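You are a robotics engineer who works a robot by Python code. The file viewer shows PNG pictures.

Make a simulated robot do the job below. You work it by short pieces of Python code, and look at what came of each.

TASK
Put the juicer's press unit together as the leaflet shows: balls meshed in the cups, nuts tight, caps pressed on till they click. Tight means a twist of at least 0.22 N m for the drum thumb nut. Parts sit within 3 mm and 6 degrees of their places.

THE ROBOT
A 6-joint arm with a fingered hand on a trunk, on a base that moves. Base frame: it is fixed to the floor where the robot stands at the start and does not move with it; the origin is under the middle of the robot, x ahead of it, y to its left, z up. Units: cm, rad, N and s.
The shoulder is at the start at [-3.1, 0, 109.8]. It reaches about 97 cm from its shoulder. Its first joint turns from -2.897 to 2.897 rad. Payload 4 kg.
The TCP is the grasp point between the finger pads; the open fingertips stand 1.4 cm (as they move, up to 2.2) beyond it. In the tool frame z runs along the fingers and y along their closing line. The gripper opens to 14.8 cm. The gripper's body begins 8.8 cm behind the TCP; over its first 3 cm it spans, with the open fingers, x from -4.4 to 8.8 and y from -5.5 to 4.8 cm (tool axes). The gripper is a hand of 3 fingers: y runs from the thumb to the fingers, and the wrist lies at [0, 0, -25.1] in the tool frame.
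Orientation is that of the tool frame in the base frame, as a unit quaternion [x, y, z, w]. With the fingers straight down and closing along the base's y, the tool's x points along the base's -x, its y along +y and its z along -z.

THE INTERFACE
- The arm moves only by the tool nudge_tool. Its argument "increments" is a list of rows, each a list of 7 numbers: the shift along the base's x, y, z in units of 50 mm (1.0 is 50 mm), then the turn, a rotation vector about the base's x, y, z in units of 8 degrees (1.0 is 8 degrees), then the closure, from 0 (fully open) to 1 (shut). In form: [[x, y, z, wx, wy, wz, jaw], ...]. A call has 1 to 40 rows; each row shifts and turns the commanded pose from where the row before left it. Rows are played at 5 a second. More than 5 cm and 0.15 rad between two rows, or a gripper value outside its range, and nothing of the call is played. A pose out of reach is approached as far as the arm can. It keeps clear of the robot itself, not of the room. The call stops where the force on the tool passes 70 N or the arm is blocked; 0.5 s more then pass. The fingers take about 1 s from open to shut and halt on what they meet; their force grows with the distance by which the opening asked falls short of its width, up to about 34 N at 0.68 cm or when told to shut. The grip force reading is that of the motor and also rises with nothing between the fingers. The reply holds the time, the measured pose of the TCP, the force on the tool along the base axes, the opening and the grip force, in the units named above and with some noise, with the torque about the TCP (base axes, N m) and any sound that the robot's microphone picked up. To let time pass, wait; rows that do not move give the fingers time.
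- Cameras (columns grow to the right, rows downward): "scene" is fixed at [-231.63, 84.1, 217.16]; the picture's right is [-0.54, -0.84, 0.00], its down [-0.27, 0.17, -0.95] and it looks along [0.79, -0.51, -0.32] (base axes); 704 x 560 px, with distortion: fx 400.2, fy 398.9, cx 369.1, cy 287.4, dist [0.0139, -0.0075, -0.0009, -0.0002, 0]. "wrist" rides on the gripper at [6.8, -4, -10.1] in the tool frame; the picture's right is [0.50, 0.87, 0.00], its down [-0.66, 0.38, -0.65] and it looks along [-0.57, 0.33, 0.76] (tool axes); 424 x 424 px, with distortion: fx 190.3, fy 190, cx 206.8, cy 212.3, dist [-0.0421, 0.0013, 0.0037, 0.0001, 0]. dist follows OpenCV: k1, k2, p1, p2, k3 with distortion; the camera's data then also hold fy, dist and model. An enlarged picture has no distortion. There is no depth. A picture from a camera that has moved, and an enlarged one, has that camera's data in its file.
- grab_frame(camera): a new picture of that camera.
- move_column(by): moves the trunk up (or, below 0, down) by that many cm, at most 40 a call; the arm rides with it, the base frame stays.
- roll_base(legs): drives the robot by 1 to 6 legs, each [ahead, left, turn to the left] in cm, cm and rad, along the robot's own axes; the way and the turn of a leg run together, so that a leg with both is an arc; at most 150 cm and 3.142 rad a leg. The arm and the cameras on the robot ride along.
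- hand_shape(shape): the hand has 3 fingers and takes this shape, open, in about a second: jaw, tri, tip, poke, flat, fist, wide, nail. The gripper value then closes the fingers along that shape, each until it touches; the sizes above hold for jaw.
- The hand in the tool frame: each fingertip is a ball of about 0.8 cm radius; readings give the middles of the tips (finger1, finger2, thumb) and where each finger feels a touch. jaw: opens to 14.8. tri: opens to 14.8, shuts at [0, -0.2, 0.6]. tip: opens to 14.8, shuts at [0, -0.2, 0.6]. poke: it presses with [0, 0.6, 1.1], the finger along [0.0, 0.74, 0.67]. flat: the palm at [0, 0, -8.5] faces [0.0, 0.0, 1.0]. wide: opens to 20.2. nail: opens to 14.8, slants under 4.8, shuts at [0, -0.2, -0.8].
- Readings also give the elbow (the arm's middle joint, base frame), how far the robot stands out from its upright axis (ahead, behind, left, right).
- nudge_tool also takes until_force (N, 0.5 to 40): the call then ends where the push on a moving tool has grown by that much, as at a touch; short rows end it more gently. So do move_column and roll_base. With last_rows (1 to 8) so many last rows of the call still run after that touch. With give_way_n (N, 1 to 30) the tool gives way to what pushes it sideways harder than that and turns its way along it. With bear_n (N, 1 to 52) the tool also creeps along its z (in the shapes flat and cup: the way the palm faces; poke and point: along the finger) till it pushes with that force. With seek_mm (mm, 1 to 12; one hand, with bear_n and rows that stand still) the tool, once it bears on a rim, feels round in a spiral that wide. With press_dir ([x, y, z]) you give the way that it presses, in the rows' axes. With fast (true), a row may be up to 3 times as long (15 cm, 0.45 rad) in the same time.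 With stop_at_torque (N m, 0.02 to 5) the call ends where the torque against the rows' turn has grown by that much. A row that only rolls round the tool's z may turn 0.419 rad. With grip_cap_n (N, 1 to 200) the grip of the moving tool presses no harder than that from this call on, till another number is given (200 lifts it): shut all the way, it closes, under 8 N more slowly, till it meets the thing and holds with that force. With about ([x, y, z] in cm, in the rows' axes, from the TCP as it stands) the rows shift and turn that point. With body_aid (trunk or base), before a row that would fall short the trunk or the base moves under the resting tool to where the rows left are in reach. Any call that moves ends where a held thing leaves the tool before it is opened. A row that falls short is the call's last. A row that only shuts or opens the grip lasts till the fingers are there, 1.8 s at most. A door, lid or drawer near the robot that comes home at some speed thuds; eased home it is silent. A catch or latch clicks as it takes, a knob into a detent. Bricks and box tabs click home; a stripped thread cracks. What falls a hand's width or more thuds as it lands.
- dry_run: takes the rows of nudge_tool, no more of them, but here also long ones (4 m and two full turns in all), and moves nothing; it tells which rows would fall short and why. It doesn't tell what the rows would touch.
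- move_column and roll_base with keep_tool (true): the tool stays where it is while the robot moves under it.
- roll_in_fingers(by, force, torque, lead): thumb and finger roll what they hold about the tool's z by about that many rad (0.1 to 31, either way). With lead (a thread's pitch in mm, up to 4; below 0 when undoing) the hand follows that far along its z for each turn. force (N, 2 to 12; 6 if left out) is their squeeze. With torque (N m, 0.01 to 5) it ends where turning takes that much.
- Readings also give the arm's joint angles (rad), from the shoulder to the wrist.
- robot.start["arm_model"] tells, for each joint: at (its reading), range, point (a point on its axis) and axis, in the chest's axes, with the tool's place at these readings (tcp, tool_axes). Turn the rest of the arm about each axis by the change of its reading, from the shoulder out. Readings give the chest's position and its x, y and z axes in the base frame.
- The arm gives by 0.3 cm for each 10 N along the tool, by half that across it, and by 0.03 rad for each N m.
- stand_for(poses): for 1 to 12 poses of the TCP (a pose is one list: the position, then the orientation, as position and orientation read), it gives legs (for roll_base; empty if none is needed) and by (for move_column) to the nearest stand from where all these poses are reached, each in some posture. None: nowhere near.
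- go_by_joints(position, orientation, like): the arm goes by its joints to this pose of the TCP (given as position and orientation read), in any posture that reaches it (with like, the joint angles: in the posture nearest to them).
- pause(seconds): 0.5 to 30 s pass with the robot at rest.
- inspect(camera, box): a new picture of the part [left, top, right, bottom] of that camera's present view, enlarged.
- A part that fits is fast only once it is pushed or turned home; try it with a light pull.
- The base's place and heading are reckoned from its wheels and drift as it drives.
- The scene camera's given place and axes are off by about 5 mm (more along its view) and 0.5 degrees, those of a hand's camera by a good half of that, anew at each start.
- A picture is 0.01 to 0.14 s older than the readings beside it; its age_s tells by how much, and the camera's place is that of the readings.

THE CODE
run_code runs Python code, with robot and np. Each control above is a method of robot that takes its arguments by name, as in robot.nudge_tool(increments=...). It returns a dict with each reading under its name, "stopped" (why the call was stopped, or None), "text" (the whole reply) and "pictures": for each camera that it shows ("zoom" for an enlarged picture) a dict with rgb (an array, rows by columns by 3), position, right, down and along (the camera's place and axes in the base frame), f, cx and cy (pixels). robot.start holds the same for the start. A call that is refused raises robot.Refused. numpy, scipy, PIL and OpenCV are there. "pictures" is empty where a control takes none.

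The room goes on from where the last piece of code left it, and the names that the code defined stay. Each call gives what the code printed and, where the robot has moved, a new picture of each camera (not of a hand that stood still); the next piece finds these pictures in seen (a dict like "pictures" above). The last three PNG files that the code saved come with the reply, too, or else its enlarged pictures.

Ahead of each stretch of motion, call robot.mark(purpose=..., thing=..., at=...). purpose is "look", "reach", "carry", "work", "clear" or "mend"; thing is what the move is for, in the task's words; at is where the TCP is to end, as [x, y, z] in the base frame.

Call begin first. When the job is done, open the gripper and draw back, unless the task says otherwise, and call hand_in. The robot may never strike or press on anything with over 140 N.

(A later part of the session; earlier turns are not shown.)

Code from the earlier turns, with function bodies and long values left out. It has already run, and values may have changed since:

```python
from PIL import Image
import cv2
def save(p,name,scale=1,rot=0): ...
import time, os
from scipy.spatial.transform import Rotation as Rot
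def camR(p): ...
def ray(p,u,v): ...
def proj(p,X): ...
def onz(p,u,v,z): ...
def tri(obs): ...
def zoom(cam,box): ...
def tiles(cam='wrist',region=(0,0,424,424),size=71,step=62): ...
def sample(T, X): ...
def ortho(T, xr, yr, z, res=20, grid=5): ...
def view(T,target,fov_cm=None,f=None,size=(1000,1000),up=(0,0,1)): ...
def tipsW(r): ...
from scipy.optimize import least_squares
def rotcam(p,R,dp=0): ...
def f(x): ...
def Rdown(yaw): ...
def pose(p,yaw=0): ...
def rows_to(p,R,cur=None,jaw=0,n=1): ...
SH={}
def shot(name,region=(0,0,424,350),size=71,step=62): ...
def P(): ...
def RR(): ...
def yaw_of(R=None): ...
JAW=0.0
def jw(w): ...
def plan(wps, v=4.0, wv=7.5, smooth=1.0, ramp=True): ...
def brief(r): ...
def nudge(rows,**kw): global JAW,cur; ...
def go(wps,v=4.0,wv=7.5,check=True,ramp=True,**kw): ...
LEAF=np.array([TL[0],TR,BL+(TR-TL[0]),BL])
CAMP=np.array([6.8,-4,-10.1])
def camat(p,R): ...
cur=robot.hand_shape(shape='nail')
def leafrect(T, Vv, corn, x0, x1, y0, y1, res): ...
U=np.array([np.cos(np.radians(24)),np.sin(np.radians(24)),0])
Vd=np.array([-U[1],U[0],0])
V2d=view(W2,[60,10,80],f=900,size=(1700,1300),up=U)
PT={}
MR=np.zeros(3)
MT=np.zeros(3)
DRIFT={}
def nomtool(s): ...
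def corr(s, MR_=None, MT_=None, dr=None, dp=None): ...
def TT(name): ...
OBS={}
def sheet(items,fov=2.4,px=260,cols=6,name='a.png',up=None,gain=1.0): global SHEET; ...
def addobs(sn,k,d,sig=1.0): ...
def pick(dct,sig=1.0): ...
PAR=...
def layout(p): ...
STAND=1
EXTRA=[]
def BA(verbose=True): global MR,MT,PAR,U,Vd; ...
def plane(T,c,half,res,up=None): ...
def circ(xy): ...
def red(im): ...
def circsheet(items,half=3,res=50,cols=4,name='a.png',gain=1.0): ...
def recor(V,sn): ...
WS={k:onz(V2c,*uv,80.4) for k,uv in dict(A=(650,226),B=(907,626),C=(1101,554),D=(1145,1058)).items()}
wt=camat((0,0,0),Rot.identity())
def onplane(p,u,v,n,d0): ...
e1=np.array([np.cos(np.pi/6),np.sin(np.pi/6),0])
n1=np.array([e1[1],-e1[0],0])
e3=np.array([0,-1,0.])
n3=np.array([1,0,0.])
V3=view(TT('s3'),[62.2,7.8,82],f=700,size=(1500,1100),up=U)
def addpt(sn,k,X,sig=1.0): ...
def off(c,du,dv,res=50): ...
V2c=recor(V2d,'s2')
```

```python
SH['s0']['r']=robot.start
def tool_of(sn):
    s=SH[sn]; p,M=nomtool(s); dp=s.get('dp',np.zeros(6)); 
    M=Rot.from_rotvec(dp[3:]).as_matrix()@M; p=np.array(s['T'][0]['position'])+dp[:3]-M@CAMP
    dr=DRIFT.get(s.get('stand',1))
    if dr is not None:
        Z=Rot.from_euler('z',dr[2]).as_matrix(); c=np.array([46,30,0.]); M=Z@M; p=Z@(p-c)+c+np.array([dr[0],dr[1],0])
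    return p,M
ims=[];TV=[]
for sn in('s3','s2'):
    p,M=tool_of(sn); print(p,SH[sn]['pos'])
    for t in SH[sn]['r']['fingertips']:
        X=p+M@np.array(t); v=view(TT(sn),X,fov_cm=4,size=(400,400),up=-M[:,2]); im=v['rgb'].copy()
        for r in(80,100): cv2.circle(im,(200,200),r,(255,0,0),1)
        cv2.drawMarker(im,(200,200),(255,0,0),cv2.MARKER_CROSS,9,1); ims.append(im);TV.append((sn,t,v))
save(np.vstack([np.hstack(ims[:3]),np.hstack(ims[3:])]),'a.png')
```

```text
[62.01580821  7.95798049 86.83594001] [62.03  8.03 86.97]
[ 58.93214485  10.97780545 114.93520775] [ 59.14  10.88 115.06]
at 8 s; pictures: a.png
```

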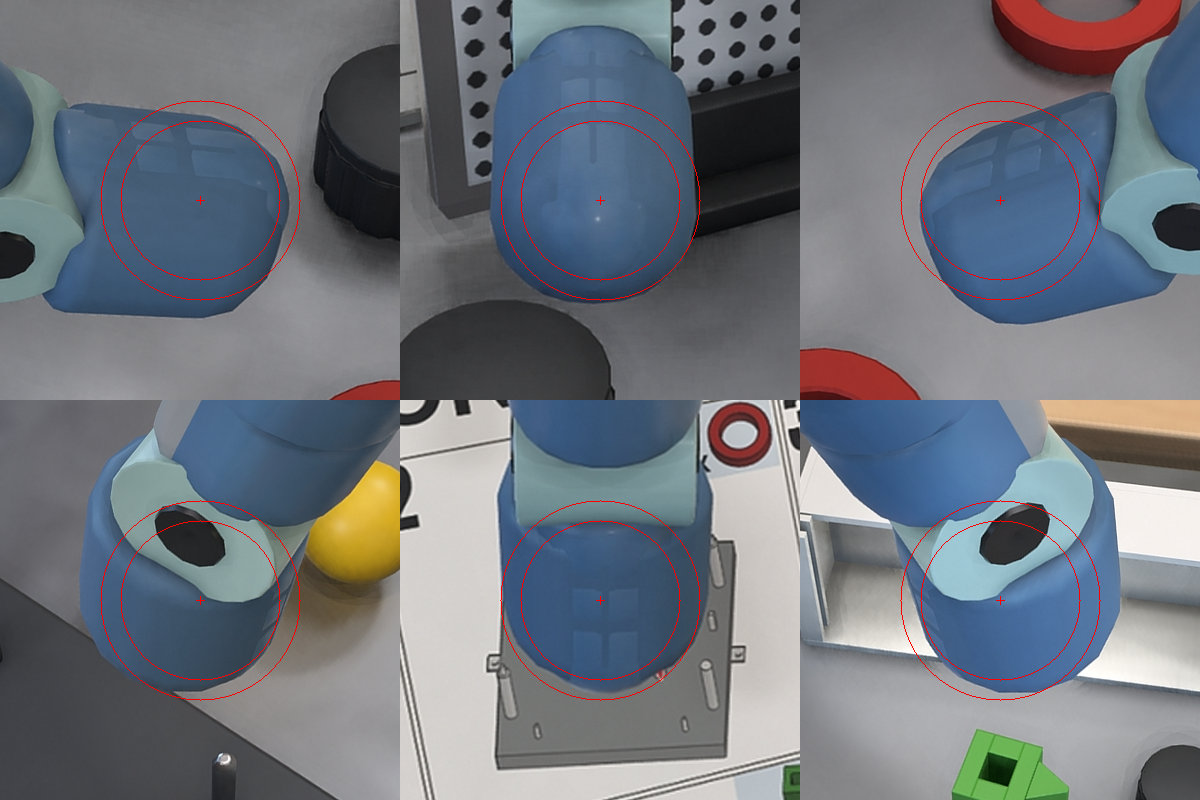

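```python
for i in range(4):
    r=robot.grab_frame(camera='wrist'); p=r['pictures']['wrist']; print(p['position'],p['along'],p['right'],r.get('position'),r['text'][:80])
ZT=80.0; ZP=83.0
def pl(u,v,z=0): return np.array([PAR['x0'],PAR['y0'],0])+u*U+v*Vd+np.array([0,0,z])
def uv(X): 
    d=np.array(X,float)[:2]-[PAR['x0'],PAR['y0']]; return np.array([d@U[:2],d@Vd[:2]])
# obstacles: vertical cylinders (x,y,r,ztop) and boxes (cx,cy,ang,hu,hv,ztop)
OB={}
def setplate():
    for k in('shLF','shRF','shLN','shRN'): OB[k]=(*PT[k][:2],1.0,PT[k][2])
    for k in('postLF','postRF','postLN','postRN'): OB[k]=(*PT[k][:2],0.9,PT[k][2])
    for k in('pinFL','pinFR','pinNL','pinNR','sqL','sqR'): OB[k]=(*PT[k][:2],0.6,PT[k][2])
    OB['plate']=(*pl(-0.6,0)[:2],PAR['th'],17.5,17.4,ZP)
setplate()
NUT={i+1:onz(V2c,*q,81.75) for i,q in enumerate([(927,491),(1041,923),(1160,932),(1279,863)])}
for i in NUT: OB['nut%d'%i]=(*NUT[i][:2],1.7,81.8)
for k in 'ABCD': OB['w'+k]=(*PT['w'+k][:2],1.9,80.7)
CAP={1:onz(V2c,1011.5,749,81.9),2:onz(V2c,1431,1090,81.9)}
for i in CAP: OB['cap%d'%i]=(*CAP[i][:2],1.3,82)
OB['green2']=(*onz(V2c,1258,735,86)[:2],2.2,86); OB['green1']=(83,34.5,2.3,86); OB['yel1']=(70.5,43.3,7.2,88)
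a=onz(V2c,962,335,87);b=onz(V2c,1352,357,87); print('sieve',a,b,onz(V2c,997,443,80),onz(V2c,1211,451,80),onz(V2c,935,408,80.6),onz(V2c,1278,423,80.6))
c=(onz(V2c,935,408,80.6)+onz(V2c,1278,423,80.6))/2; OB['sieve']=(*c[:2],PAR['th'],1.5,9.5,89)
print('leaf',uv(onz(V2c,738,341,80)),uv(onz(V2c,1470,377,80)),uv(LEAF[0]),CAP)
def hand_pts(kind='nail',w=4.7):
    rt=w/2+0.8; pts=[]
    for a in(30,150,270):
        e=np.array([np.cos(np.radians(a)),np.sin(np.radians(a)),0])
        if kind=='nail': ch=[(4,-8.7,1.1),(6.3-(4.7-w)*0.2,-4.85,1.15),(rt+1.7,-2.0,1.0),(rt,-0.7,0.85)]
        else: ch=[(4,-8.7,1.1),(min(6.5,rt+3),-4.7,1.15),(rt+0.1 if w<11 else rt-0.6,-1.7,1.0),(rt,0.6,0.9)]
        for p,q in zip(ch[:-1],ch[1:]):
            for t in np.linspace(0,1,6):
                r,z,R=(1-t)*np.array(p)+t*np.array(q); pts.append([*(e*r+[0,0,z]),R])
    for a in range(0,360,30):
        for z in(-10,-12.5): pts.append([3.6*np.cos(np.radians(a)),3.6*np.sin(np.radians(a)),z,1.3])
    pts.append([0,0,-9.8,1.2]); pts.append([7.3,-4.2,-10.8,2.0]); pts.append([5.5,-3.2,-11,1.2])
    return np.array(pts)
def clear(p,R,kind='nail',w=4.7,skip=(),extra=None,n=2):
    H=hand_pts(kind,w)
    if extra is not None: H=np.vstack([H,extra])
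    X=np.array(p)+R.apply(H[:,:3]); out=[]
    for k,o in OB.items():
        if k in skip: continue
        if len(o)==4: dh=np.hypot(X[:,0]-o[0],X[:,1]-o[1])-o[2]
        else:
            c,s=np.cos(o[2]),np.sin(o[2]); dx=X[:,0]-o[0];dy=X[:,1]-o[1]
            a=np.abs(c*dx+s*dy)-o[3]; b=np.abs(-s*dx+c*dy)-o[4]; dh=np.hypot(np.maximum(a,0),np.maximum(b,0))+np.minimum(np.maximum(a,b),0)
        dz=X[:,2]-o[-1]
        d=np.hypot(np.maximum(dh,0),np.maximum(dz,0))+np.minimum(np.maximum(dh,dz),0)-H[:,3]; out.append((round(float(d.min()),2),k))
    if 'leaf' not in skip:
        q=np.array([uv(x) for x in X]); d=(q[:,0]*-1+20.3+(X[:,2]-80)*0.47)*0.905-H[:,3]; d=np.where((q[:,1]<-14.5)&(X[:,2]<110),d,50); out.append((round(float(d.min()),2),'leaf'))
    return sorted(out)[:n]
for k in 'BCDA':
    print(k,PT['w'+k].round(2))
    for y in range(-100,31,15): print('  ',y,clear([*PT['w'+k][:2],80.3],Rdown(y),skip=('w'+k,)))
```

```text
[54.1   7.65 96.94] [ 0.6536  0.0185 -0.7565] [-0.0307  0.9995 -0.0021] None taken
[54.1   7.65 96.94] [ 0.6536  0.0185 -0.7565] [-0.0307  0.9995 -0.0021] None taken
[54.1   7.65 96.94] [ 0.6536  0.0185 -0.7565] [-0.0307  0.9995 -0.0021] None taken
[54.1   7.65 96.94] [ 0.6536  0.0185 -0.7565] [-0.0307  0.9995 -0.0021] None taken
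sieve [73.84252515 11.11899495 87.        ] [81.43279165 -6.51321832 87.        ] [73.15469621  7.07185739 80.        ] [78.01566893 -3.97709851 80.        ] [73.20302461 10.89566117 80.6       ] [80.89230262 -6.72361441 80.6       ]
leaf [ 19.8885395  -17.06087281] [ 19.97923527 -59.15373426] [ 33.91043033 -15.92476666] {1: array([57.89234863,  0.64530195, 81.9       ]), 2: array([ 51.13937578, -24.21115278,  81.9       ])}
B [61.71  7.64 80.65]
   -100 [(1.27, 'nut1'), (2.45, 'postRF')]
   -85 [(2.4, 'sqR'), (2.5, 'nut1')]
   -70 [(2.79, 'plate'), (2.95, 'sqR')]
   -55 [(1.84, 'nut1'), (1.87, 'cap1')]
   -40 [(0.64, 'nut1'), (0.97, 'cap1')]
   -25 [(-0.24, 'nut1'), (0.75, 'cap1')]
   -10 [(-0.4, 'nut1'), (1.34, 'cap1')]
   5 [(0.16, 'nut1'), (2.44, 'cap1')]
   20 [(1.27, 'nut1'), (3.71, 'cap1')]
C [69.55 -0.26 80.65]
   -100 [(-0.48, 'sieve'), (4.02, 'cap1')]
   -85 [(0.44, 'sieve'), (3.56, 'nut1')]
   -70 [(1.69, 'sieve'), (2.58, 'nut1')]
   -55 [(0.99, 'sieve'), (1.8, 'green2')]
   -40 [(-0.09, 'sieve'), (1.33, 'green2')]
   -25 [(-0.81, 'sieve'), (1.82, 'green2')]
   -10 [(-1.13, 'sieve'), (3.03, 'green2')]
   5 [(-1.01, 'sieve'), (3.28, 'green2')]
   20 [(-0.48, 'sieve'), (3.11, 'green2')]
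D [ 47.04 -11.18  80.65]
   -100 [(0.58, 'nut3'), (1.06, 'nut2')]
   -85 [(0.81, 'nut2'), (1.76, 'nut3')]
   -70 [(1.27, 'nut2'), (2.51, 'nut3')]
   -55 [(1.43, 'nut3'), (2.28, 'nut2')]
   -40 [(0.25, 'nut3'), (3.49, 'nut2')]
   -25 [(-0.66, 'nut3'), (4.02, 'nut4')]
   -10 [(-0.8, 'nut3'), (3.12, 'nut2')]
   5 [(-0.46, 'nut3'), (1.94, 'nut2')]
   20 [(0.58, 'nut3'), (1.06, 'nut2')]
A [75.98 28.82 80.65]
   -100 [(-5.41, 'leaf'), (-0.36, 'green1')]
   -85 [(-6.15, 'leaf'), (0.91, 'green1')]
   -70 [(-7.14, 'leaf'), (1.64, 'yel1')]
   -55 [(-8.09, 'leaf'), (1.22, 'yel1')]
   -40 [(-8.87, 'leaf'), (0.84, 'yel1')]
   -25 [(-4.23, 'leaf'), (1.16, 'yel1')]
   -10 [(-4.01, 'leaf'), (0.25, 'green1')]
   5 [(-4.68, 'leaf'), (-0.67, 'green1')]
   20 [(-5.41, 'leaf'), (-0.36, 'green1')]
at 8 s; pictures: none, as the robot has not moved
```

```python
CMD=[np.array([62.06,7.92,86.94]),Rdown(-28.1)]
def P(): return CMD[0].copy()
def RR(): return CMD[1]
def meas(): return np.array(cur['position'],float),Rot.from_quat(cur['orientation'])
def sync(): CMD[0],CMD[1]=meas()
def nudge(rows,**kw):
    global cur,JAW
    cur=robot.nudge_tool(increments=rows,**kw); JAW=rows[-1][6]; brief(cur)
    for r in rows:
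        CMD[0]=CMD[0]+5*np.array(r[:3]); CMD[1]=Rot.from_rotvec(np.radians(8*np.array(r[3:6])))*CMD[1]
    p,R=meas(); 
    if cur['stopped'] or any(k in kw for k in('bear_n','give_way_n','about')): sync()
    else: print('    meas-cmd',(p-CMD[0]).round(2),np.degrees((R*CMD[1].inv()).as_rotvec()).round(2))
    return cur
GC=np.array([0,-0.16,0])  # grip centre in tool frame
def at(c,R,z=None):
    p=np.array([c[0],c[1],c[2] if z is None else z],float); o=R.apply(GC); return p-np.array([o[0],o[1],0])
R=Rdown(-70)
go([(at(PT['wB'],R,84),R,jw(4.7)),(at(PT['wB'],R,81.4),R)],v=2)
print(cur['fingertips'])
shot('s4',(120,90,300,270))
circsheet([('s4',PT['wB'],(1.15,1.9))],cols=1,half=4,res=80)
```

```text
t 10.2 p [61.94, 7.65, 81.44] yaw -70.0 tilt [-0.004 -0.002] F [-0.2, -0.6, -1.3] T [-0.01, 0.0, 0.01] w 4.84 g 0.1  
    joints allow a turn about the tool's z of: [3.491, -2.269]
    meas-cmd [ 0.08 -0.04  0.04] [-0.12  0.23 -0.05]
[[2.83, 1.54, -0.79], [-2.8, 1.63, -0.75], [0.02, -3.2, -0.79]]
at 10 s; pictures: scene, wrist, a.png
```

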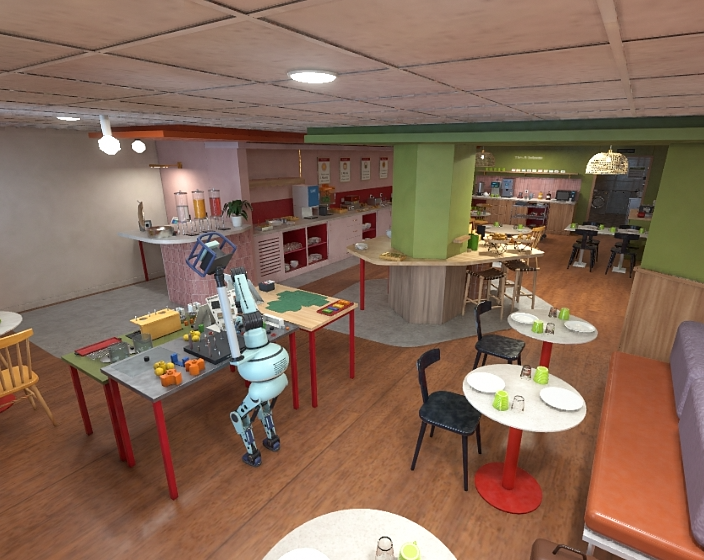

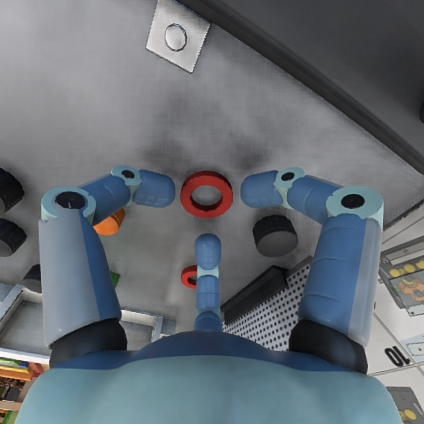

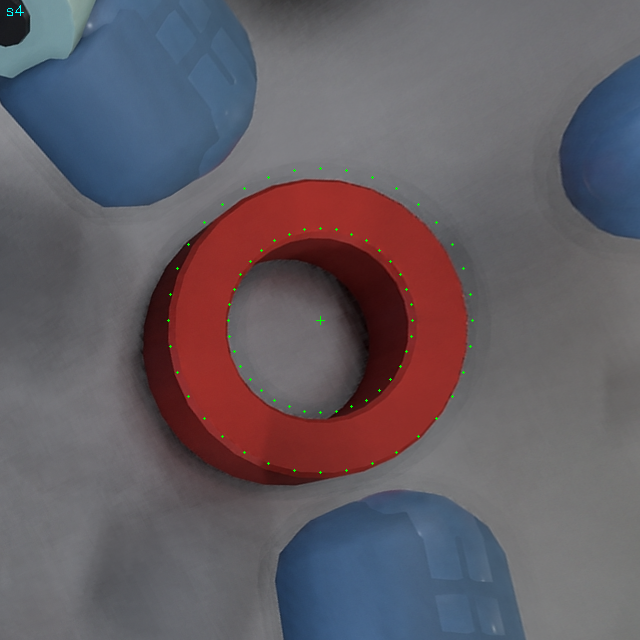

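```python
GC=np.zeros(3)
addpt('s4','wB',off(PT['wB'],-2.5,10,80))
SH['s4']['T']+=tiles('wrist',(140,0,215,75))
sheet([('s4','boltR')],cols=1,px=400,fov=3)
BA(); print(PT['wB'])
```

```text
MR deg [ 0.29 -0.09  0.16] [0.07 0.08 0.16] MT [ 0.499 -0.012 -0.008] [0.078 0.072 0.297] rms 0.02 worst [(np.float64(0.045), ('s0', 'postLF')), (np.float64(0.058), ('s0', 'postRF')), (np.float64(0.061), ('s0', 'pinFL'))]
x0,y0,th 47.135 29.774 23.66 [0.081 0.077 0.003]
{'x0': 47.14, 'y0': 29.77, 'th': 0.41, 'us': 5.09, 'vs': 6.79, 'zs': 92.82, 'upF': 13.69, 'vpF': 5.49, 'zpF': 87.28, 'usq': 2.19, 'vsq': 14.98, 'zsq': 87.3, 'uoF': 9.92, 'uoN': -11.08, 'vo': 15.49, 'zo': 94.46, 'zop': 96.27, 'ub': -0.63, 'vb': 18.72, 'zb': 80.51, 'upN': -15.11, 'vpN': 11.29, 'zpN': 86.52}
{0: array([-0.065, -0.104, -0.007]), 1: array([0., 0., 0.])}
s0 [-0.    -0.     0.005] [-0.02 -0.01 -0.  ]
s1 [ 0.002 -0.002  0.007] [ 0.08 -0.01  0.06]
s2 [-0.035 -0.015 -0.013] [-0.05  0.1  -0.05]
s3 [ 0.026  0.012 -0.001] [ 0.   -0.03 -0.02]
s4 [0.008 0.005 0.002] [ 0.   -0.01  0.01]
[61.64349091  7.77371205 80.66711141]
at 10 s; pictures: a.png
```

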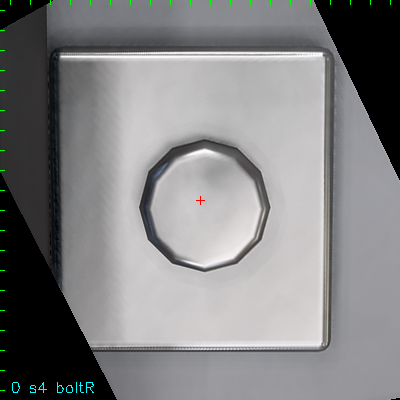

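```python
print(tool_of('s4')[0])
d=PT['wB'][:2]-(tool_of('s4')[0][:2]+meas()[0][:2])/2; print(d)
rows=[[d[0]/5,d[1]/5,-0.5/5,0,0,0,JAW]]+[[0,0,-0.25/5,0,0,0,JAW]]*7
nudge(rows,until_force=3)
print(cur['text'])
```

```text
[61.83670746  7.55067736 81.34579936]
[-0.24486282  0.17337337]
t 12.0 p [61.77, 7.85, 80.03] yaw -69.9 tilt [-0.004 -0.002] F [-0.3, 0.0, 0.2] T [-0.02, -0.04, -0.01] w 4.84 g 0.0 STOP stopped in row 6: the force on the tool changed by as much as was asked; the commanded pose now lies on the row's line, as far along as the tool got
    touch: [[2.36, 1.56, -0.06], [-2.34, 1.6, 0.0], -]
    joints allow a turn about the tool's z of: [3.491, -2.269]
    stopped in row 6: the force on the tool changed by as much as was asked; the commanded pose now lies on the row's line, as far along as the tool got
time_s: 12.0
position: [61.77, 7.85, 80.03]
orientation: [0.573, 0.82, -0.002, -0.001]
contact_force: [-0.3, 0.0, 0.2]
wrist_torque: [-0.02, -0.04, -0.01]
grip_width: 4.84
grip_force: 0.0
shape: nail
fingertips: [[2.83, 1.54, -0.79], [-2.8, 1.63, -0.75], [0.02, -3.2, -0.79]]
touch: [[2.36, 1.56, -0.06], [-2.34, 1.6, 0.0], -]
joint angles: [0.534, 0.628, 0.0, 1.916, 0.171, 0.471, -0.62]
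elbow: [43.2, 12.27, 134.21]
joints allow a turn about the tool's z of: [3.491, -2.269]
trunk travel left (down, up): [-25.0, 6.7]
robot x, y, heading: [17.83, 15.21, 0.41]
stands out: [43.7, 29.3, 34.9, 31.9]
chest position: [12.05, 12.48, 110.38]
chest axes: [[0.9051, 0.3963, -0.1541], [-0.4011, 0.916, 0.0], [0.1411, 0.0618, 0.9881]]
stopped in row 6: the force on the tool changed by as much as was asked; the commanded pose now lies on the row's line, as far along as the tool got
at 12 s; pictures: scene, wrist
```

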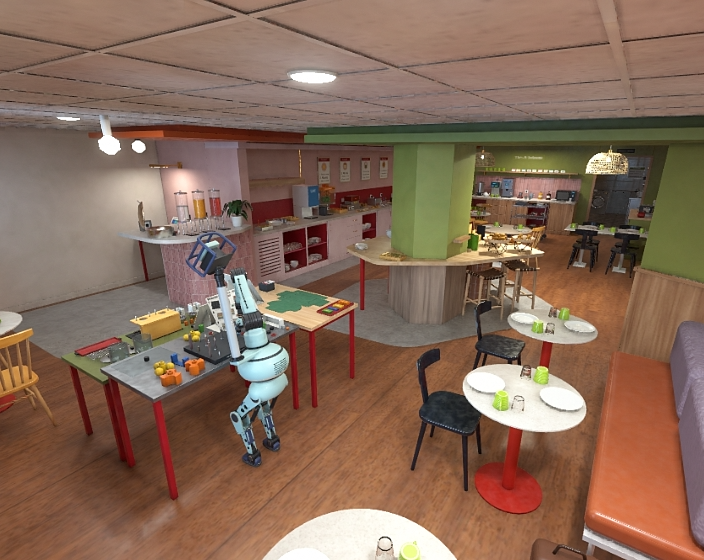

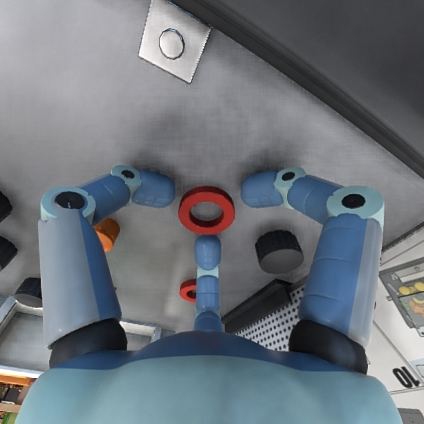

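```python
nudge([[0,0,0,0,0,0,1.0]]*2,grip_cap_n=5,bear_n=3)
print(cur['fingertips'])
```

```text
t 14.0 p [61.86, 7.8, 79.91] yaw -69.9 tilt [-0.004 -0.002] F [-0.5, -0.6, 3.2] T [-0.04, 0.02, 0.03] w 3.46 g 4.8  
    mean force: [-0.3, -0.04, 2.95]
    touch: [[1.73, 0.93, -0.6], [-1.62, 0.99, -0.8], [-0.06, -2.0, -0.72]]
    joints allow a turn about the tool's z of: [3.491, -2.269]
[[2.17, 1.23, -0.85], [-2.12, 1.15, -0.9], [-0.05, -2.41, -0.95]]
at 14 s; pictures: scene, wrist
```

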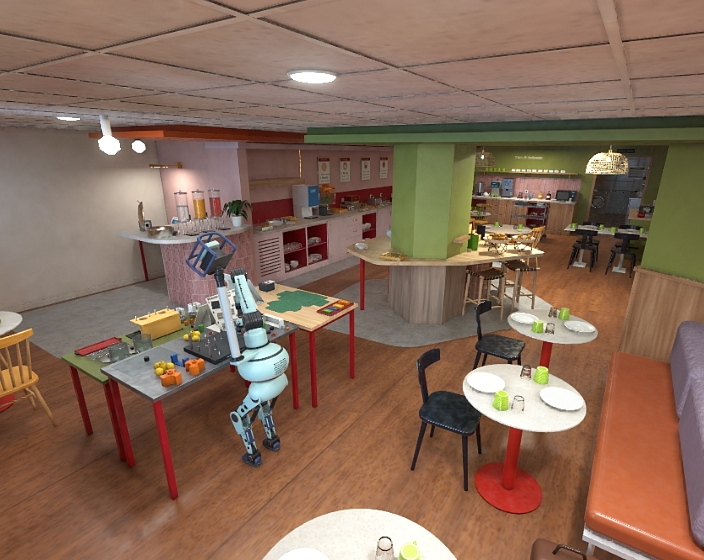

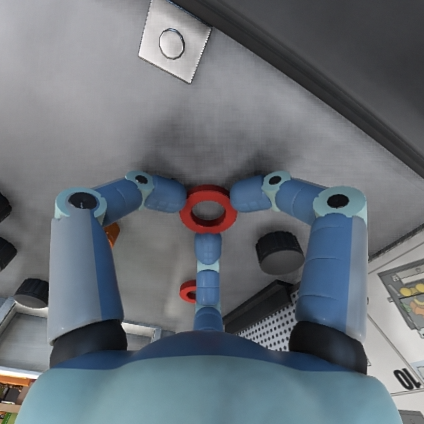

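```python
del OB['wB']
for k in('shRF','shLF','shRN','shLN'):
    print(k,[(y,clear([*PT[k][:2],84.6],Rdown(y),w=3.5,skip=(k,),n=1)[0]) for y in range(-130,11,15)])
robot.mark(purpose='carry',thing='washer',at=[*PT['shRF'][:2],84.7])
nudge([[0,0,0.16,0,0,0,1.0]]*3)
print(cur['fingertips'])
ims=[]
for sn,k in[('s2','shRF'),('s2','shRN'),('s1','shLN'),('s0','shLN')]:
    ims.append(view(TT(sn),[*PT[k][:2],83.5],fov_cm=4,size=(400,400))['rgb'])
save((255*(np.hstack(ims)/255.)**0.7),'a.png')
```

```text
shRF [(-130, (1.45, 'plate')), (-115, (1.45, 'plate')), (-100, (1.45, 'plate')), (-85, (1.45, 'plate')), (-70, (1.45, 'plate')), (-55, (1.45, 'plate')), (-40, (1.45, 'plate')), (-25, (1.45, 'plate')), (-10, (0.73, 'shRN')), (5, (0.95, 'shRN'))]
shLF [(-130, (-0.83, 'postLF')), (-115, (-0.29, 'postLF')), (-100, (1.45, 'plate')), (-85, (1.45, 'plate')), (-70, (1.45, 'plate')), (-55, (1.45, 'plate')), (-40, (1.45, 'plate')), (-25, (1.45, 'plate')), (-10, (0.72, 'shLN')), (5, (0.94, 'shLN'))]
shRN [(-130, (1.45, 'plate')), (-115, (1.45, 'plate')), (-100, (1.45, 'plate')), (-85, (1.45, 'plate')), (-70, (1.45, 'plate')), (-55, (1.45, 'plate')), (-40, (1.45, 'plate')), (-25, (1.45, 'plate')), (-10, (1.45, 'plate')), (5, (1.45, 'plate'))]
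shLN [(-130, (1.45, 'plate')), (-115, (1.45, 'plate')), (-100, (1.45, 'plate')), (-85, (1.35, 'postLN')), (-70, (-0.5, 'postLN')), (-55, (-0.6, 'postLN')), (-40, (1.19, 'postLN')), (-25, (1.45, 'plate')), (-10, (1.45, 'plate')), (5, (1.45, 'plate'))]
t 15.0 p [61.7, 7.97, 82.3] yaw -69.9 tilt [-0.004 -0.002] F [0.1, 0.5, 0.5] T [-0.01, 0.05, 0.03] w 3.43 g 4.9  
    touch: [[1.71, 0.82, -0.92], [-1.6, 0.9, -0.86], [-0.12, -1.75, -0.99]]
    joints allow a turn about the tool's z of: [3.491, -2.269]
    meas-cmd [-0.16  0.17 -0.01] [0. 0. 0.]
[[2.2, 1.13, -0.8], [-2.12, 1.15, -0.9], [0.04, -2.4, -0.84]]
at 15 s; pictures: scene, wrist, a.png
```

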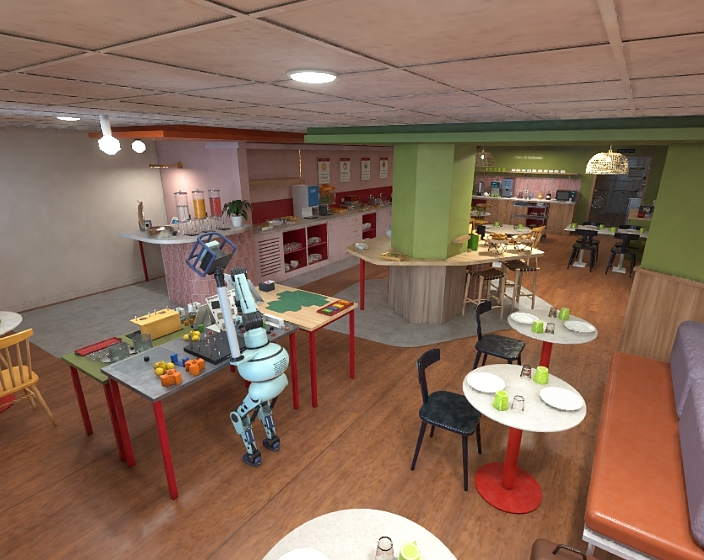

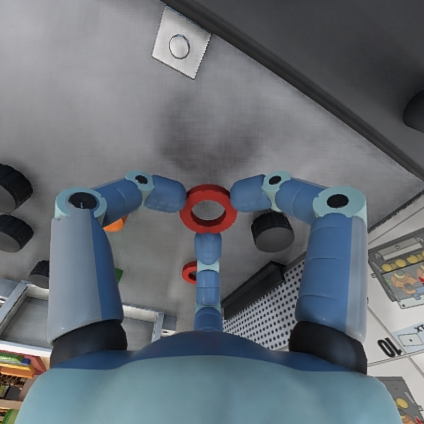

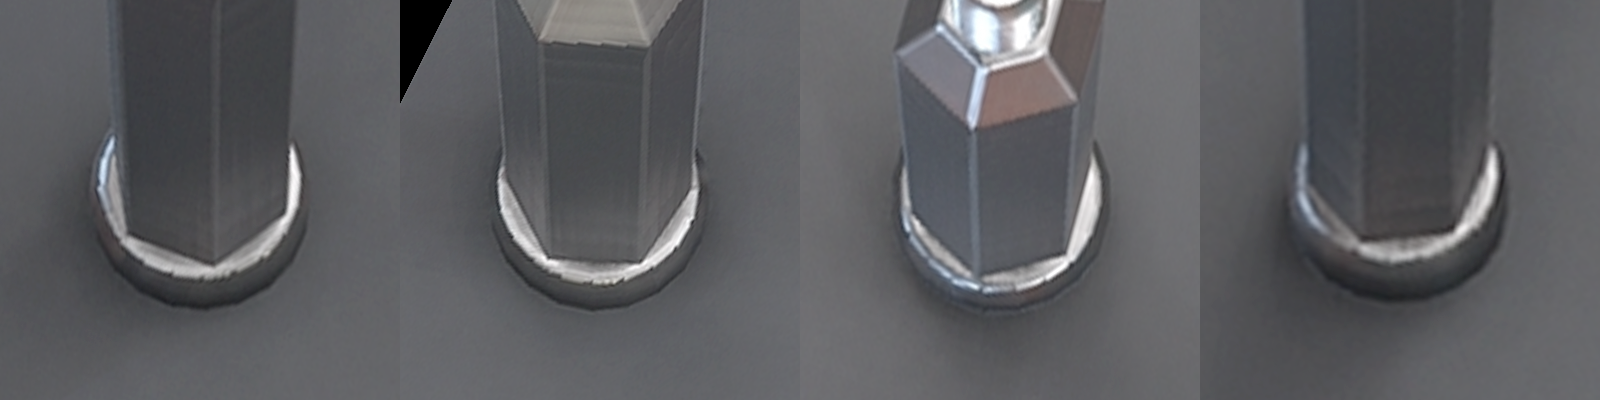

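```python
def pathclear(rows,kind='nail',w=3.5,skip=(),extra=None):
    p,R=P(),RR(); best={}
    for r in rows:
        for s in range(2):
            p=p+2.5*np.array(r[:3]); R=Rot.from_rotvec(np.radians(4*np.array(r[3:6])))*R
            for d,k in clear(p,R,kind,w if w is not None else 14.8*(1-r[6]),skip,extra,n=4):
                if k not in best or d<best[k][0]: best[k]=(d,k,p.round(1).tolist())
    return sorted(best.values())[:4]
def mv(wps,v=4.0,wv=7.5,kind='nail',w=3.5,skip=(),extra=None,minc=0.4,dry=False,ramp=True,**kw):
    rows=plan(wps,v,wv,ramp=ramp); c=pathclear(rows,kind,w,skip,extra); print('clear',c[:3],'rows',len(rows))
    t=robot.dry_run(increments=rows[:40])['text'].split('\n')[0]
    if dry: print(t); return rows
    if c[0][0]<minc: raise Exception('too close')
    if not t.startswith('every row'): raise Exception(t)
    while len(rows)>40:
        nudge(rows[:40],**kw); rows=rows[40:]
        if cur['stopped']: return cur
    return nudge(rows,**kw)
CMD[0]=np.array([61.72,7.9,82.3])
s=PT['shRF']; R=Rdown(-70)
mv([((61.5,8.2,93),R),((59.5,12.5,98.3),R),((55.3,23.5,97.5),R),((s[0],s[1],94.0),R)],v=3.5)
print(cur['fingertips'])
shot('s5',(0,0,424,300))
save(view(TT('s5'),P(),f=700,size=(1400,1000),up=(0,0,1)),'a.png')
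```

```text
clear [(1.5, 'shRF', [54.5, 25.6, 94.0]), (2.94, 'postRF', [61.3, 8.7, 92.7]), (3.61, 'nut1', [61.7, 7.9, 83.2])] rows 11
t 16.5 p [61.09, 9.27, 94.13] yaw -70.0 tilt [0.003 0.   ] F [-0.7, 0.0, -0.8] T [0.0, 0.0, 0.01] w 2.05 g 0.1 STOP stopped in row 6: the held thing left the tool; the commanded pose is now the measured one
    joints allow a turn about the tool's z of: [3.491, -2.443]
    heard: thud
    stopped in row 6: the held thing left the tool; the commanded pose is now the measured one
[[1.59, 0.91, -0.74], [-1.48, 0.84, -0.81], [0.03, -1.81, -0.79]]
at 17 s; pictures: scene, wrist, a.png
```

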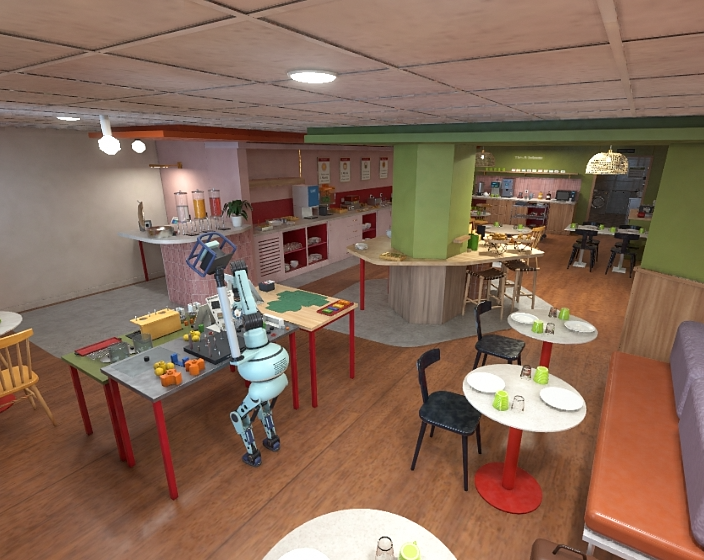

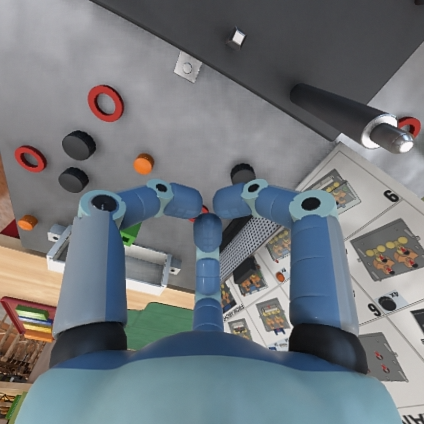

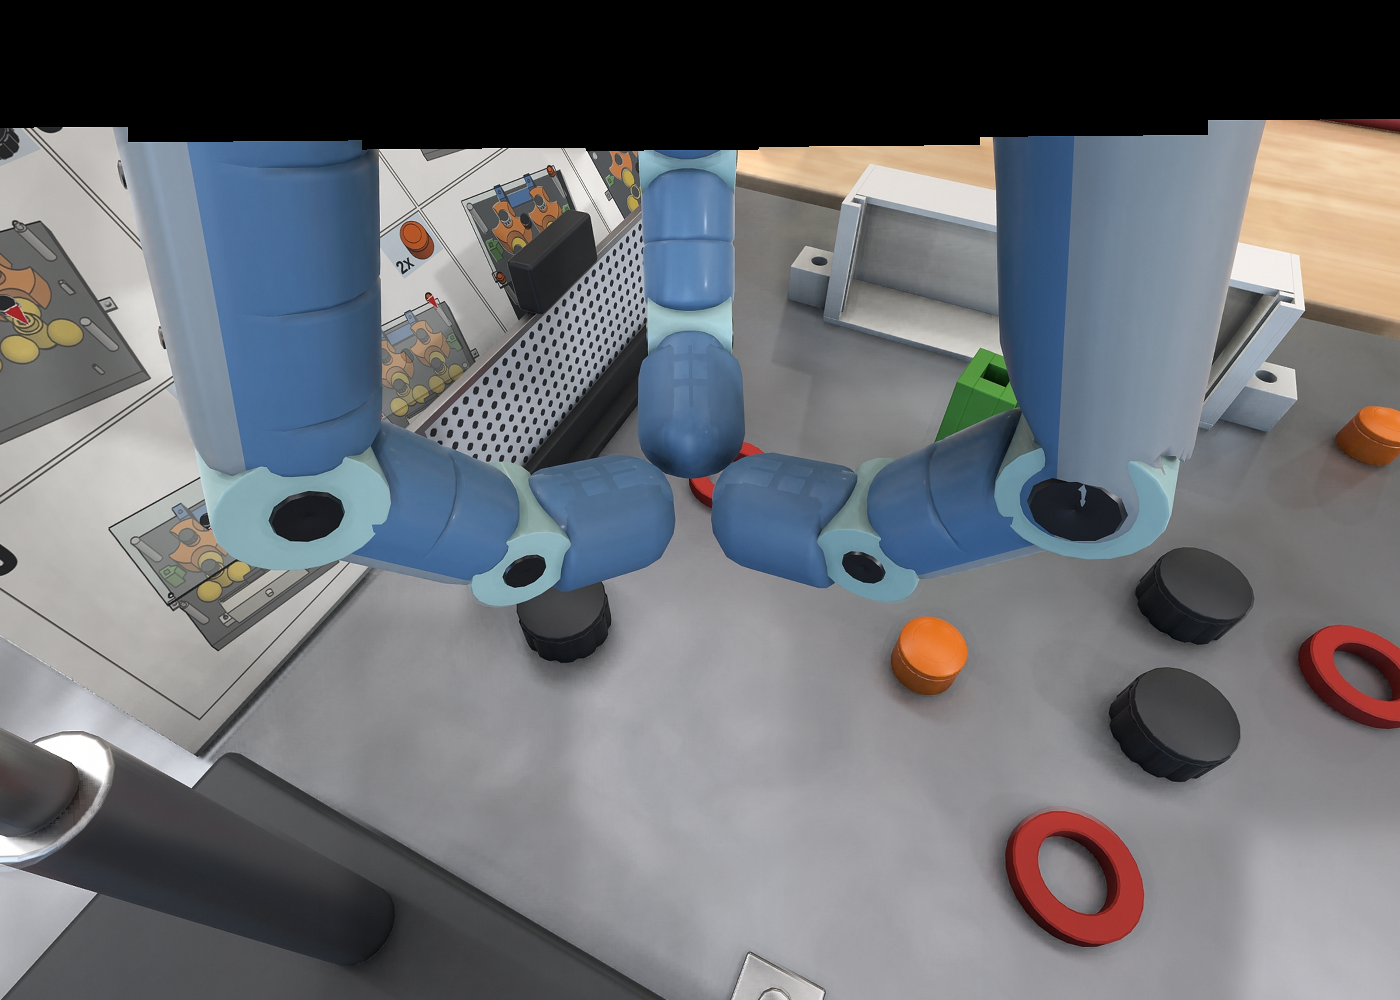

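```python
fs=sorted(os.listdir('pics')); print([f for f in fs if 'zoom' not in f][-14:])
ws=[f for f in fs if 'wrist' in f and f.endswith('.png')][-4:-1]
ims=[np.array(Image.open('pics/'+f).convert('RGB').crop((150,160,270,270)).resize((600,550),Image.BICUBIC)) for f in ws]
save(np.hstack(ims),'a.png')
Bn=onz(view(TT('s5'),P(),f=700,size=(1400,1000),up=(0,0,1)),1076,873,80.7); print(Bn)
circsheet([('s5',Bn,(1.15,1.9)),('s5',PT['wD'],(1.15,1.9)),('s5',NUT[2],(1.6,)),('s5',NUT[3],(1.6,)),('s5',NUT[1],(1.6,)),('s5',CAP[1],(1.2,)),('s5',PT['wA'],(1.15,1.9)),('s5',CAP[2],(1.2,))],name='b.png')
sheet([('s5','boltR'),('s5','sqR'),('s5','postRF'),('s4','boltR')],cols=4,name='c.png')
```

```text
['224_wrist.json', '224_wrist.png', '226_scene.json', '226_scene.png', '226_wrist.json', '226_wrist.png', '228_scene.json', '228_scene.png', '228_wrist.json', '228_wrist.png', '266_scene.json', '266_scene.png', '266_wrist.json', '266_wrist.png']
[50.91432209  3.04217793 80.7       ]
at 17 s; pictures: a.png, b.png, c.png
```

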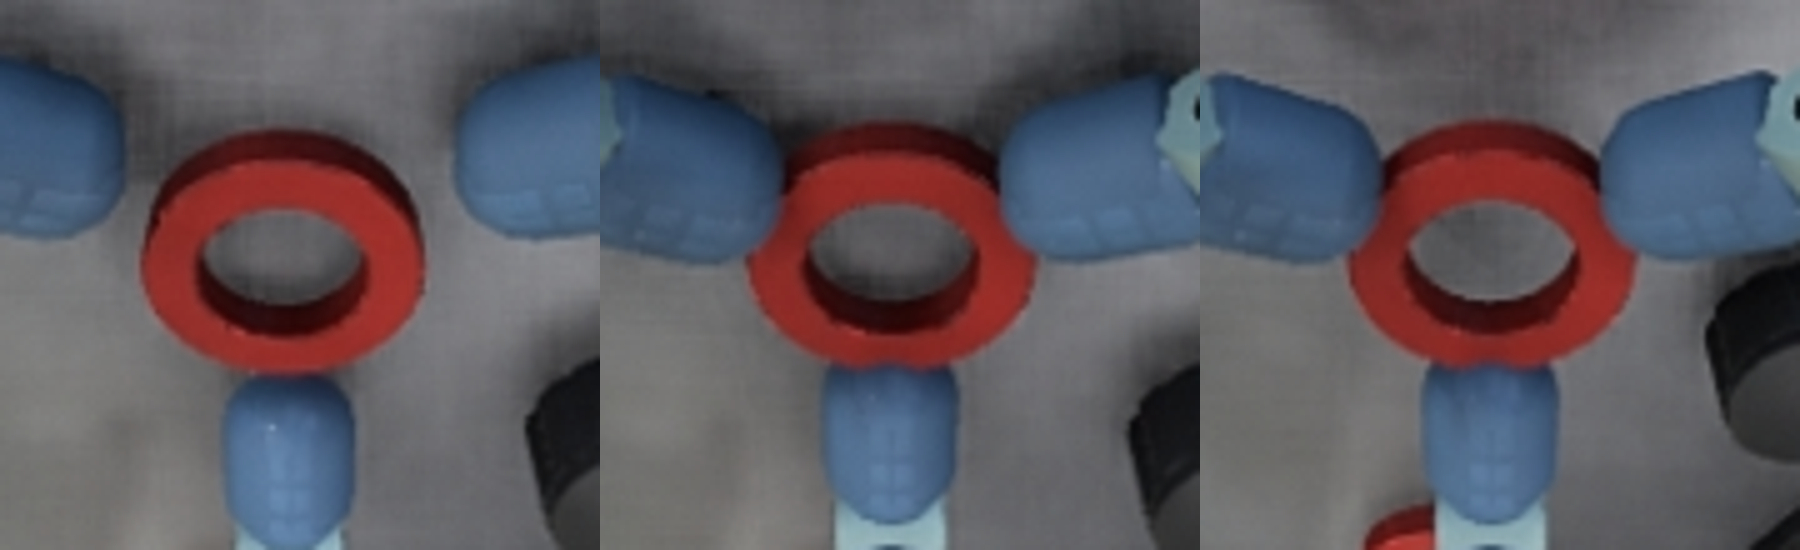

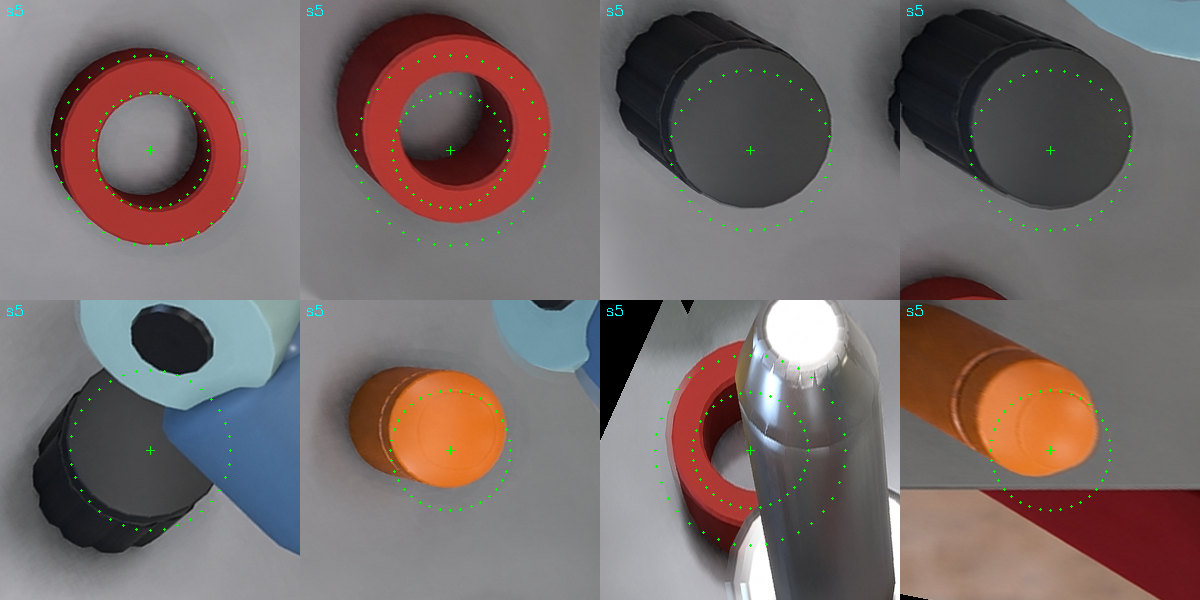

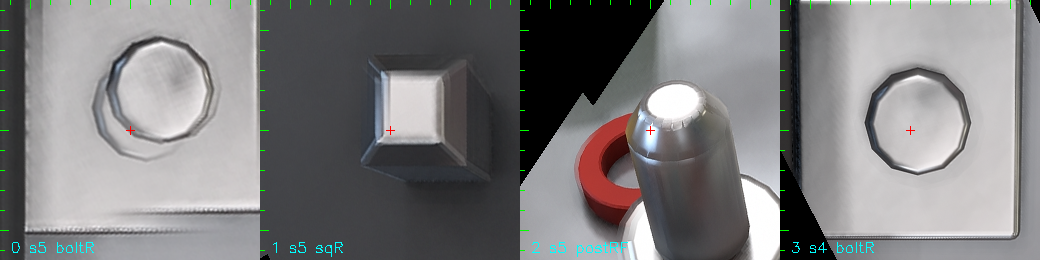

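```python
def settle(T):
    k=lambda p:np.r_[p['position'],p['along'],p['right']]
    return [p for p in T if np.abs(k(p)-k(T[-1])).max()<1e-6]
for sn in SH:
    T=SH[sn]['T']; T2=settle(T); print(sn,len(T),len(T2),T[0]['position'],T[-1]['position'])
    if sn=='s5': SH[sn]['T']=T2
def shot(name,region=(0,0,424,350),size=71,step=62):
    last=None
    for i in range(6):
        p=robot.grab_frame(camera='wrist')['pictures']['wrist']; k=np.r_[p['position'],p['along'],p['right']]
        if last is not None and np.abs(k-last).max()<1e-6: break
        last=k; time.sleep(0.3)
    T=[]
    for rg in (region if isinstance(region,list) else [region]): T+=tiles('wrist',rg,size,step)
    T2=settle(T)
    if len(T2)<len(T): print('moved',len(T),len(T2))
    SH[name]=dict(T=T2,pos=np.array(cur['position']),quat=np.array(cur['orientation']),r=cur,stand=STAND)
    return T2
shot('s5',(0,0,424,260))
circsheet([('s5',Bn,(1.15,1.9)),('s5',PT['wD'],(1.15,1.9)),('s5',NUT[2],(1.6,)),('s5',NUT[3],(1.6,))],name='b.png')
sheet([('s5','boltR'),('s5','sqR'),('s5','postRF'),('s4','boltR')],cols=4,name='c.png')
print(tool_of('s5')[0],cur['position'])
```

```text
s0 35 35 [ 22.1   14.73 127.33] [ 22.1   14.73 127.33]
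s1 35 35 [ 31.95  37.38 127.34] [ 31.95  37.38 127.34]
s2 42 42 [ 51.09  10.61 125.05] [ 51.09  10.61 125.05]
s3 35 35 [54.1   7.65 96.94] [54.1   7.65 96.94]
s4 13 13 [55.79 12.57 91.47] [55.79 12.57 91.47]
s5 35 16 [ 55.05  14.2  104.23] [ 54.93  14.37 104.19]
[61.05203421  9.36334908 94.10515277] [61.09, 9.27, 94.13]
at 17 s; pictures: b.png, c.png
```

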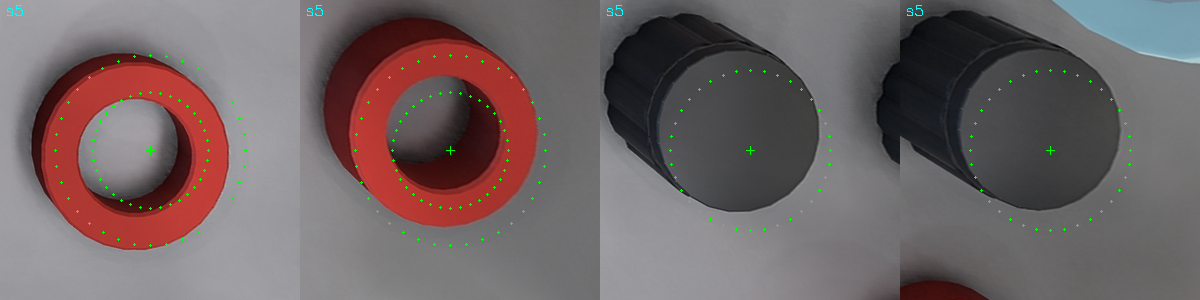

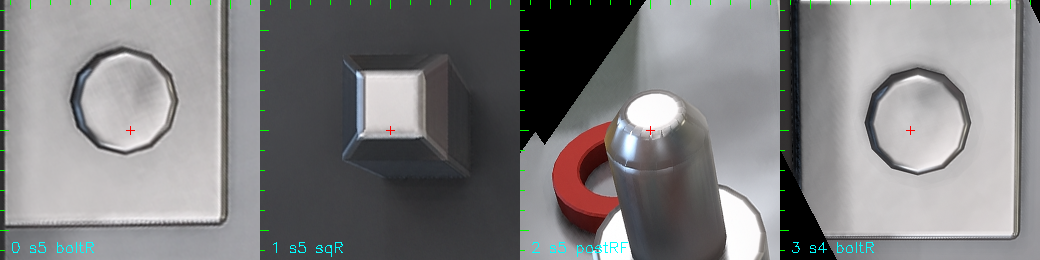

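```python
pick({0:(126,100),1:(393,104),2:(653,112),3:(918.5,120)})
PT['wB2']=off(Bn,-15,5); addpt('s5','wB2',off(Bn,-15,5)); addpt('s5','wD',off(PT['wD'],-6.5,-17.5))
EXTRA.append(lambda mr,mt,p,L:[(L['wB2'][2]-L['wB'][2])/0.01,(L['wB'][2]-80.7)/0.04])
import inspect as _i
def BA(verbose=True):
    global MR,MT,PAR,U,Vd
    keys=list(PAR); shots=sorted({s for s,k in OBS}); stands=sorted({SH[s].get('stand',1) for s in shots}-{STAND})
    free=sorted({k for s,k in OBS}-set(layout(PAR)))
    x0=np.concatenate([MR,MT,[PAR[k] for k in keys]]+[DRIFT.get(s,np.zeros(3)) for s in stands]+[SH[s].get('dp',np.zeros(6)) for s in shots]+[PT[k] for k in free])
    pri={}
    for s in shots:
        p,M=nomtool(SH[s]); pri[s]=((SH[s]['pos']-p)/2, (Rot.from_quat(SH[s]['quat'])*Rot.from_matrix(M).inv()).as_rotvec()/2)
    def unpack(x):
        i=6; p=dict(zip(keys,x[i:i+len(keys)])); i+=len(keys)
        dr={s:x[i+3*j:i+3*j+3] for j,s in enumerate(stands)}; i+=3*len(stands); dr[STAND]=np.zeros(3)
        dp={s:x[i+6*j:i+6*j+6] for j,s in enumerate(shots)}; i+=6*len(shots)
        L=layout(p); L.update({k:x[i+3*j:i+3*j+3] for j,k in enumerate(free)})
        return x[:3],x[3:6],p,dr,dp,L
    OK=list(OBS); D0=np.array([OBS[k][0] for k in OK]); SG=np.array([OBS[k][1] for k in OK])
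    def f(x,raw=False):
        mr,mt,p,dr,dp,L=unpack(x)
        C={s:corr(SH[s],mr,mt,dr[SH[s].get('stand',1)],dp[s]) for s in shots}
        Rm=np.array([C[s][0] for s,k in OK]); v=np.array([L[k]-C[s][1] for s,k in OK])
        c=np.cross(np.einsum('nij,nj->ni',Rm,D0),v); D=np.linalg.norm(v,axis=1)
        if raw: return dict(zip(OK,np.linalg.norm(c,axis=1)))
        e=list((c/(SG*(0.008+0.0004*D))[:,None]).ravel())
        e+=list(mr/0.006)+list(mt/0.3)
        for s in stands: e+=list(dr[s]/np.array([2,2,0.03]))
        for s in shots: e+=list((dp[s][:3]-pri[s][0])/0.06)+list((dp[s][3:]-pri[s][1])/0.001)
        for fn in EXTRA: e+=list(fn(mr,mt,p,L))
        return np.array(e)
    s=least_squares(f,x0,x_scale='jac'); MR,MT,PAR,dr,dp,L=unpack(s.x)
    DRIFT.update(dr); PT.update(L)
    for k in dp: SH[k]['dp']=dp[k]
    U=np.array([np.cos(PAR['th']),np.sin(PAR['th']),0]);Vd=np.array([-U[1],U[0],0])
    sd=np.sqrt(np.diag(np.linalg.pinv(s.jac.T@s.jac))); rw=f(s.x,True)
    print('MR deg',np.degrees(MR).round(2),np.degrees(sd[:3]).round(2),'MT',MT.round(3),sd[3:6].round(3),'rms',np.sqrt(np.mean(np.square(list(rw.values())))).round(3),'worst',sorted([(round(float(v),3),k) for k,v in rw.items()])[-3:])
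    print('x0,y0,th',round(PAR['x0'],3),round(PAR['y0'],3),round(np.degrees(PAR['th']),2),sd[6:9].round(3))
    if verbose:
        print({k:round(float(v),2) for k,v in PAR.items()}); print({k:v.round(3) for k,v in dr.items()})
        for k in dp: print(k,(dp[k][:3]-pri[k][0]).round(3),np.degrees(dp[k][3:]-pri[k][1]).round(2),'pri',pri[k][0].round(2),np.degrees(pri[k][1]).round(2))
    setplate()
BA(); print({k:PT[k].round(2) for k in PT if k[0] in 'ws'})
V2c=recor(V2d,'s2')
NUT={i+1:onz(V2c,*q,81.8) for i,q in enumerate([(927,491),(1041,923),(1160,932),(1279,863)])}; print(NUT)
for i in NUT: OB['nut%d'%i]=(*NUT[i][:2],1.7,81.8)
for y in range(-130,31,15): print('  ',y,clear([*PT['wB2'][:2],80.0],Rdown(y)))
print(tool_of('s5')[0])
```

```text
MR deg [ 0.26 -0.13  0.35] [0.06 0.07 0.16] MT [ 0.414 -0.094 -0.092] [0.075 0.065 0.073] rms 0.02 worst [(0.05, ('s0', 'postLF')), (0.055, ('s0', 'pinFL')), (0.063, ('s0', 'postRF'))]
x0,y0,th 47.311 29.709 23.46 [0.079 0.071 0.003]
{'x0': 47.31, 'y0': 29.71, 'th': 0.41, 'us': 5.1, 'vs': 6.8, 'zs': 92.91, 'upF': 13.73, 'vpF': 5.5, 'zpF': 87.37, 'usq': 2.2, 'vsq': 15.02, 'zsq': 87.38, 'uoF': 9.94, 'uoN': -11.11, 'vo': 15.51, 'zo': 94.55, 'zop': 96.38, 'ub': -0.6, 'vb': 18.74, 'zb': 80.52, 'upN': -15.13, 'vpN': 11.31, 'zpN': 86.58}
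{0: array([-0.131, -0.057, -0.006]), 1: array([0., 0., 0.])}
s0 [-0.    -0.     0.007] [-0.    0.01 -0.  ] pri [0.04 0.   0.04] [0. 0. 0.]
s1 [-0.002 -0.013  0.008] [0.03 0.01 0.03] pri [0.01 0.04 0.04] [ 0.04 -0.07  0.03]
s2 [-0.082  0.028 -0.019] [ 0.03  0.05 -0.05] pri [ 0.08 -0.06  0.05] [-0.04  0.01  0.  ]
s3 [ 0.084 -0.026 -0.071] [-0.01 -0.01 -0.03] pri [0.03 0.04 0.07] [-0.02  0.    0.01]
s4 [0.052 0.025 0.052] [ 0.   -0.01  0.02] pri [0.06 0.05 0.05] [-0.06 -0.02 -0.01]
s5 [-0.052 -0.015  0.026] [-0.06  0.02  0.01] pri [ 0.02 -0.05  0.01] [-0.03  0.03  0.03]
{'shLF': array([49.28, 37.98, 92.91]), 'shRF': array([54.7 , 25.5 , 92.91]), 'shRN': array([45.34, 21.44, 92.91]), 'sqR': array([55.3 , 16.81, 87.38]), 'shLN': array([39.92, 33.92, 92.91]), 'sqL': array([43.35, 44.36, 87.38]), 'wA': array([76.12, 28.85, 80.7 ]), 'wB': array([61.79,  7.62, 80.7 ]), 'wC': array([69.65, -0.29, 80.7 ]), 'wD': array([ 47.09, -11.2 ,  80.7 ]), 'wB2': array([50.56,  2.99, 80.7 ])}
{1: array([68.38972021,  9.51280451, 81.8       ]), 2: array([50.90561771, -3.80020015, 81.8       ]), 3: array([52.80610123, -9.36757828, 81.8       ]), 4: array([ 58.26819891, -13.86303658,  81.8       ])}
   -130 [(-0.33, 'nut2'), (2.16, 'plate')]
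   -115 [(-0.67, 'nut2'), (2.97, 'plate')]
   -100 [(-0.08, 'nut2'), (1.5, 'postRN')]
   -85 [(-0.2, 'postRN'), (1.04, 'nut2')]
   -70 [(-0.14, 'postRN'), (1.27, 'cap1')]
   -55 [(0.46, 'cap1'), (1.6, 'postRN')]
   -40 [(0.48, 'cap1'), (1.6, 'plate')]
   -25 [(0.7, 'nut2'), (1.31, 'cap1')]
   -10 [(-0.33, 'nut2'), (2.16, 'plate')]
   5 [(-0.67, 'nut2'), (2.97, 'plate')]
   20 [(-0.08, 'nut2'), (3.79, 'cap1')]
[61.01437337  9.28965006 94.14679206]
at 17 s; pictures: none, as the robot has not moved
```

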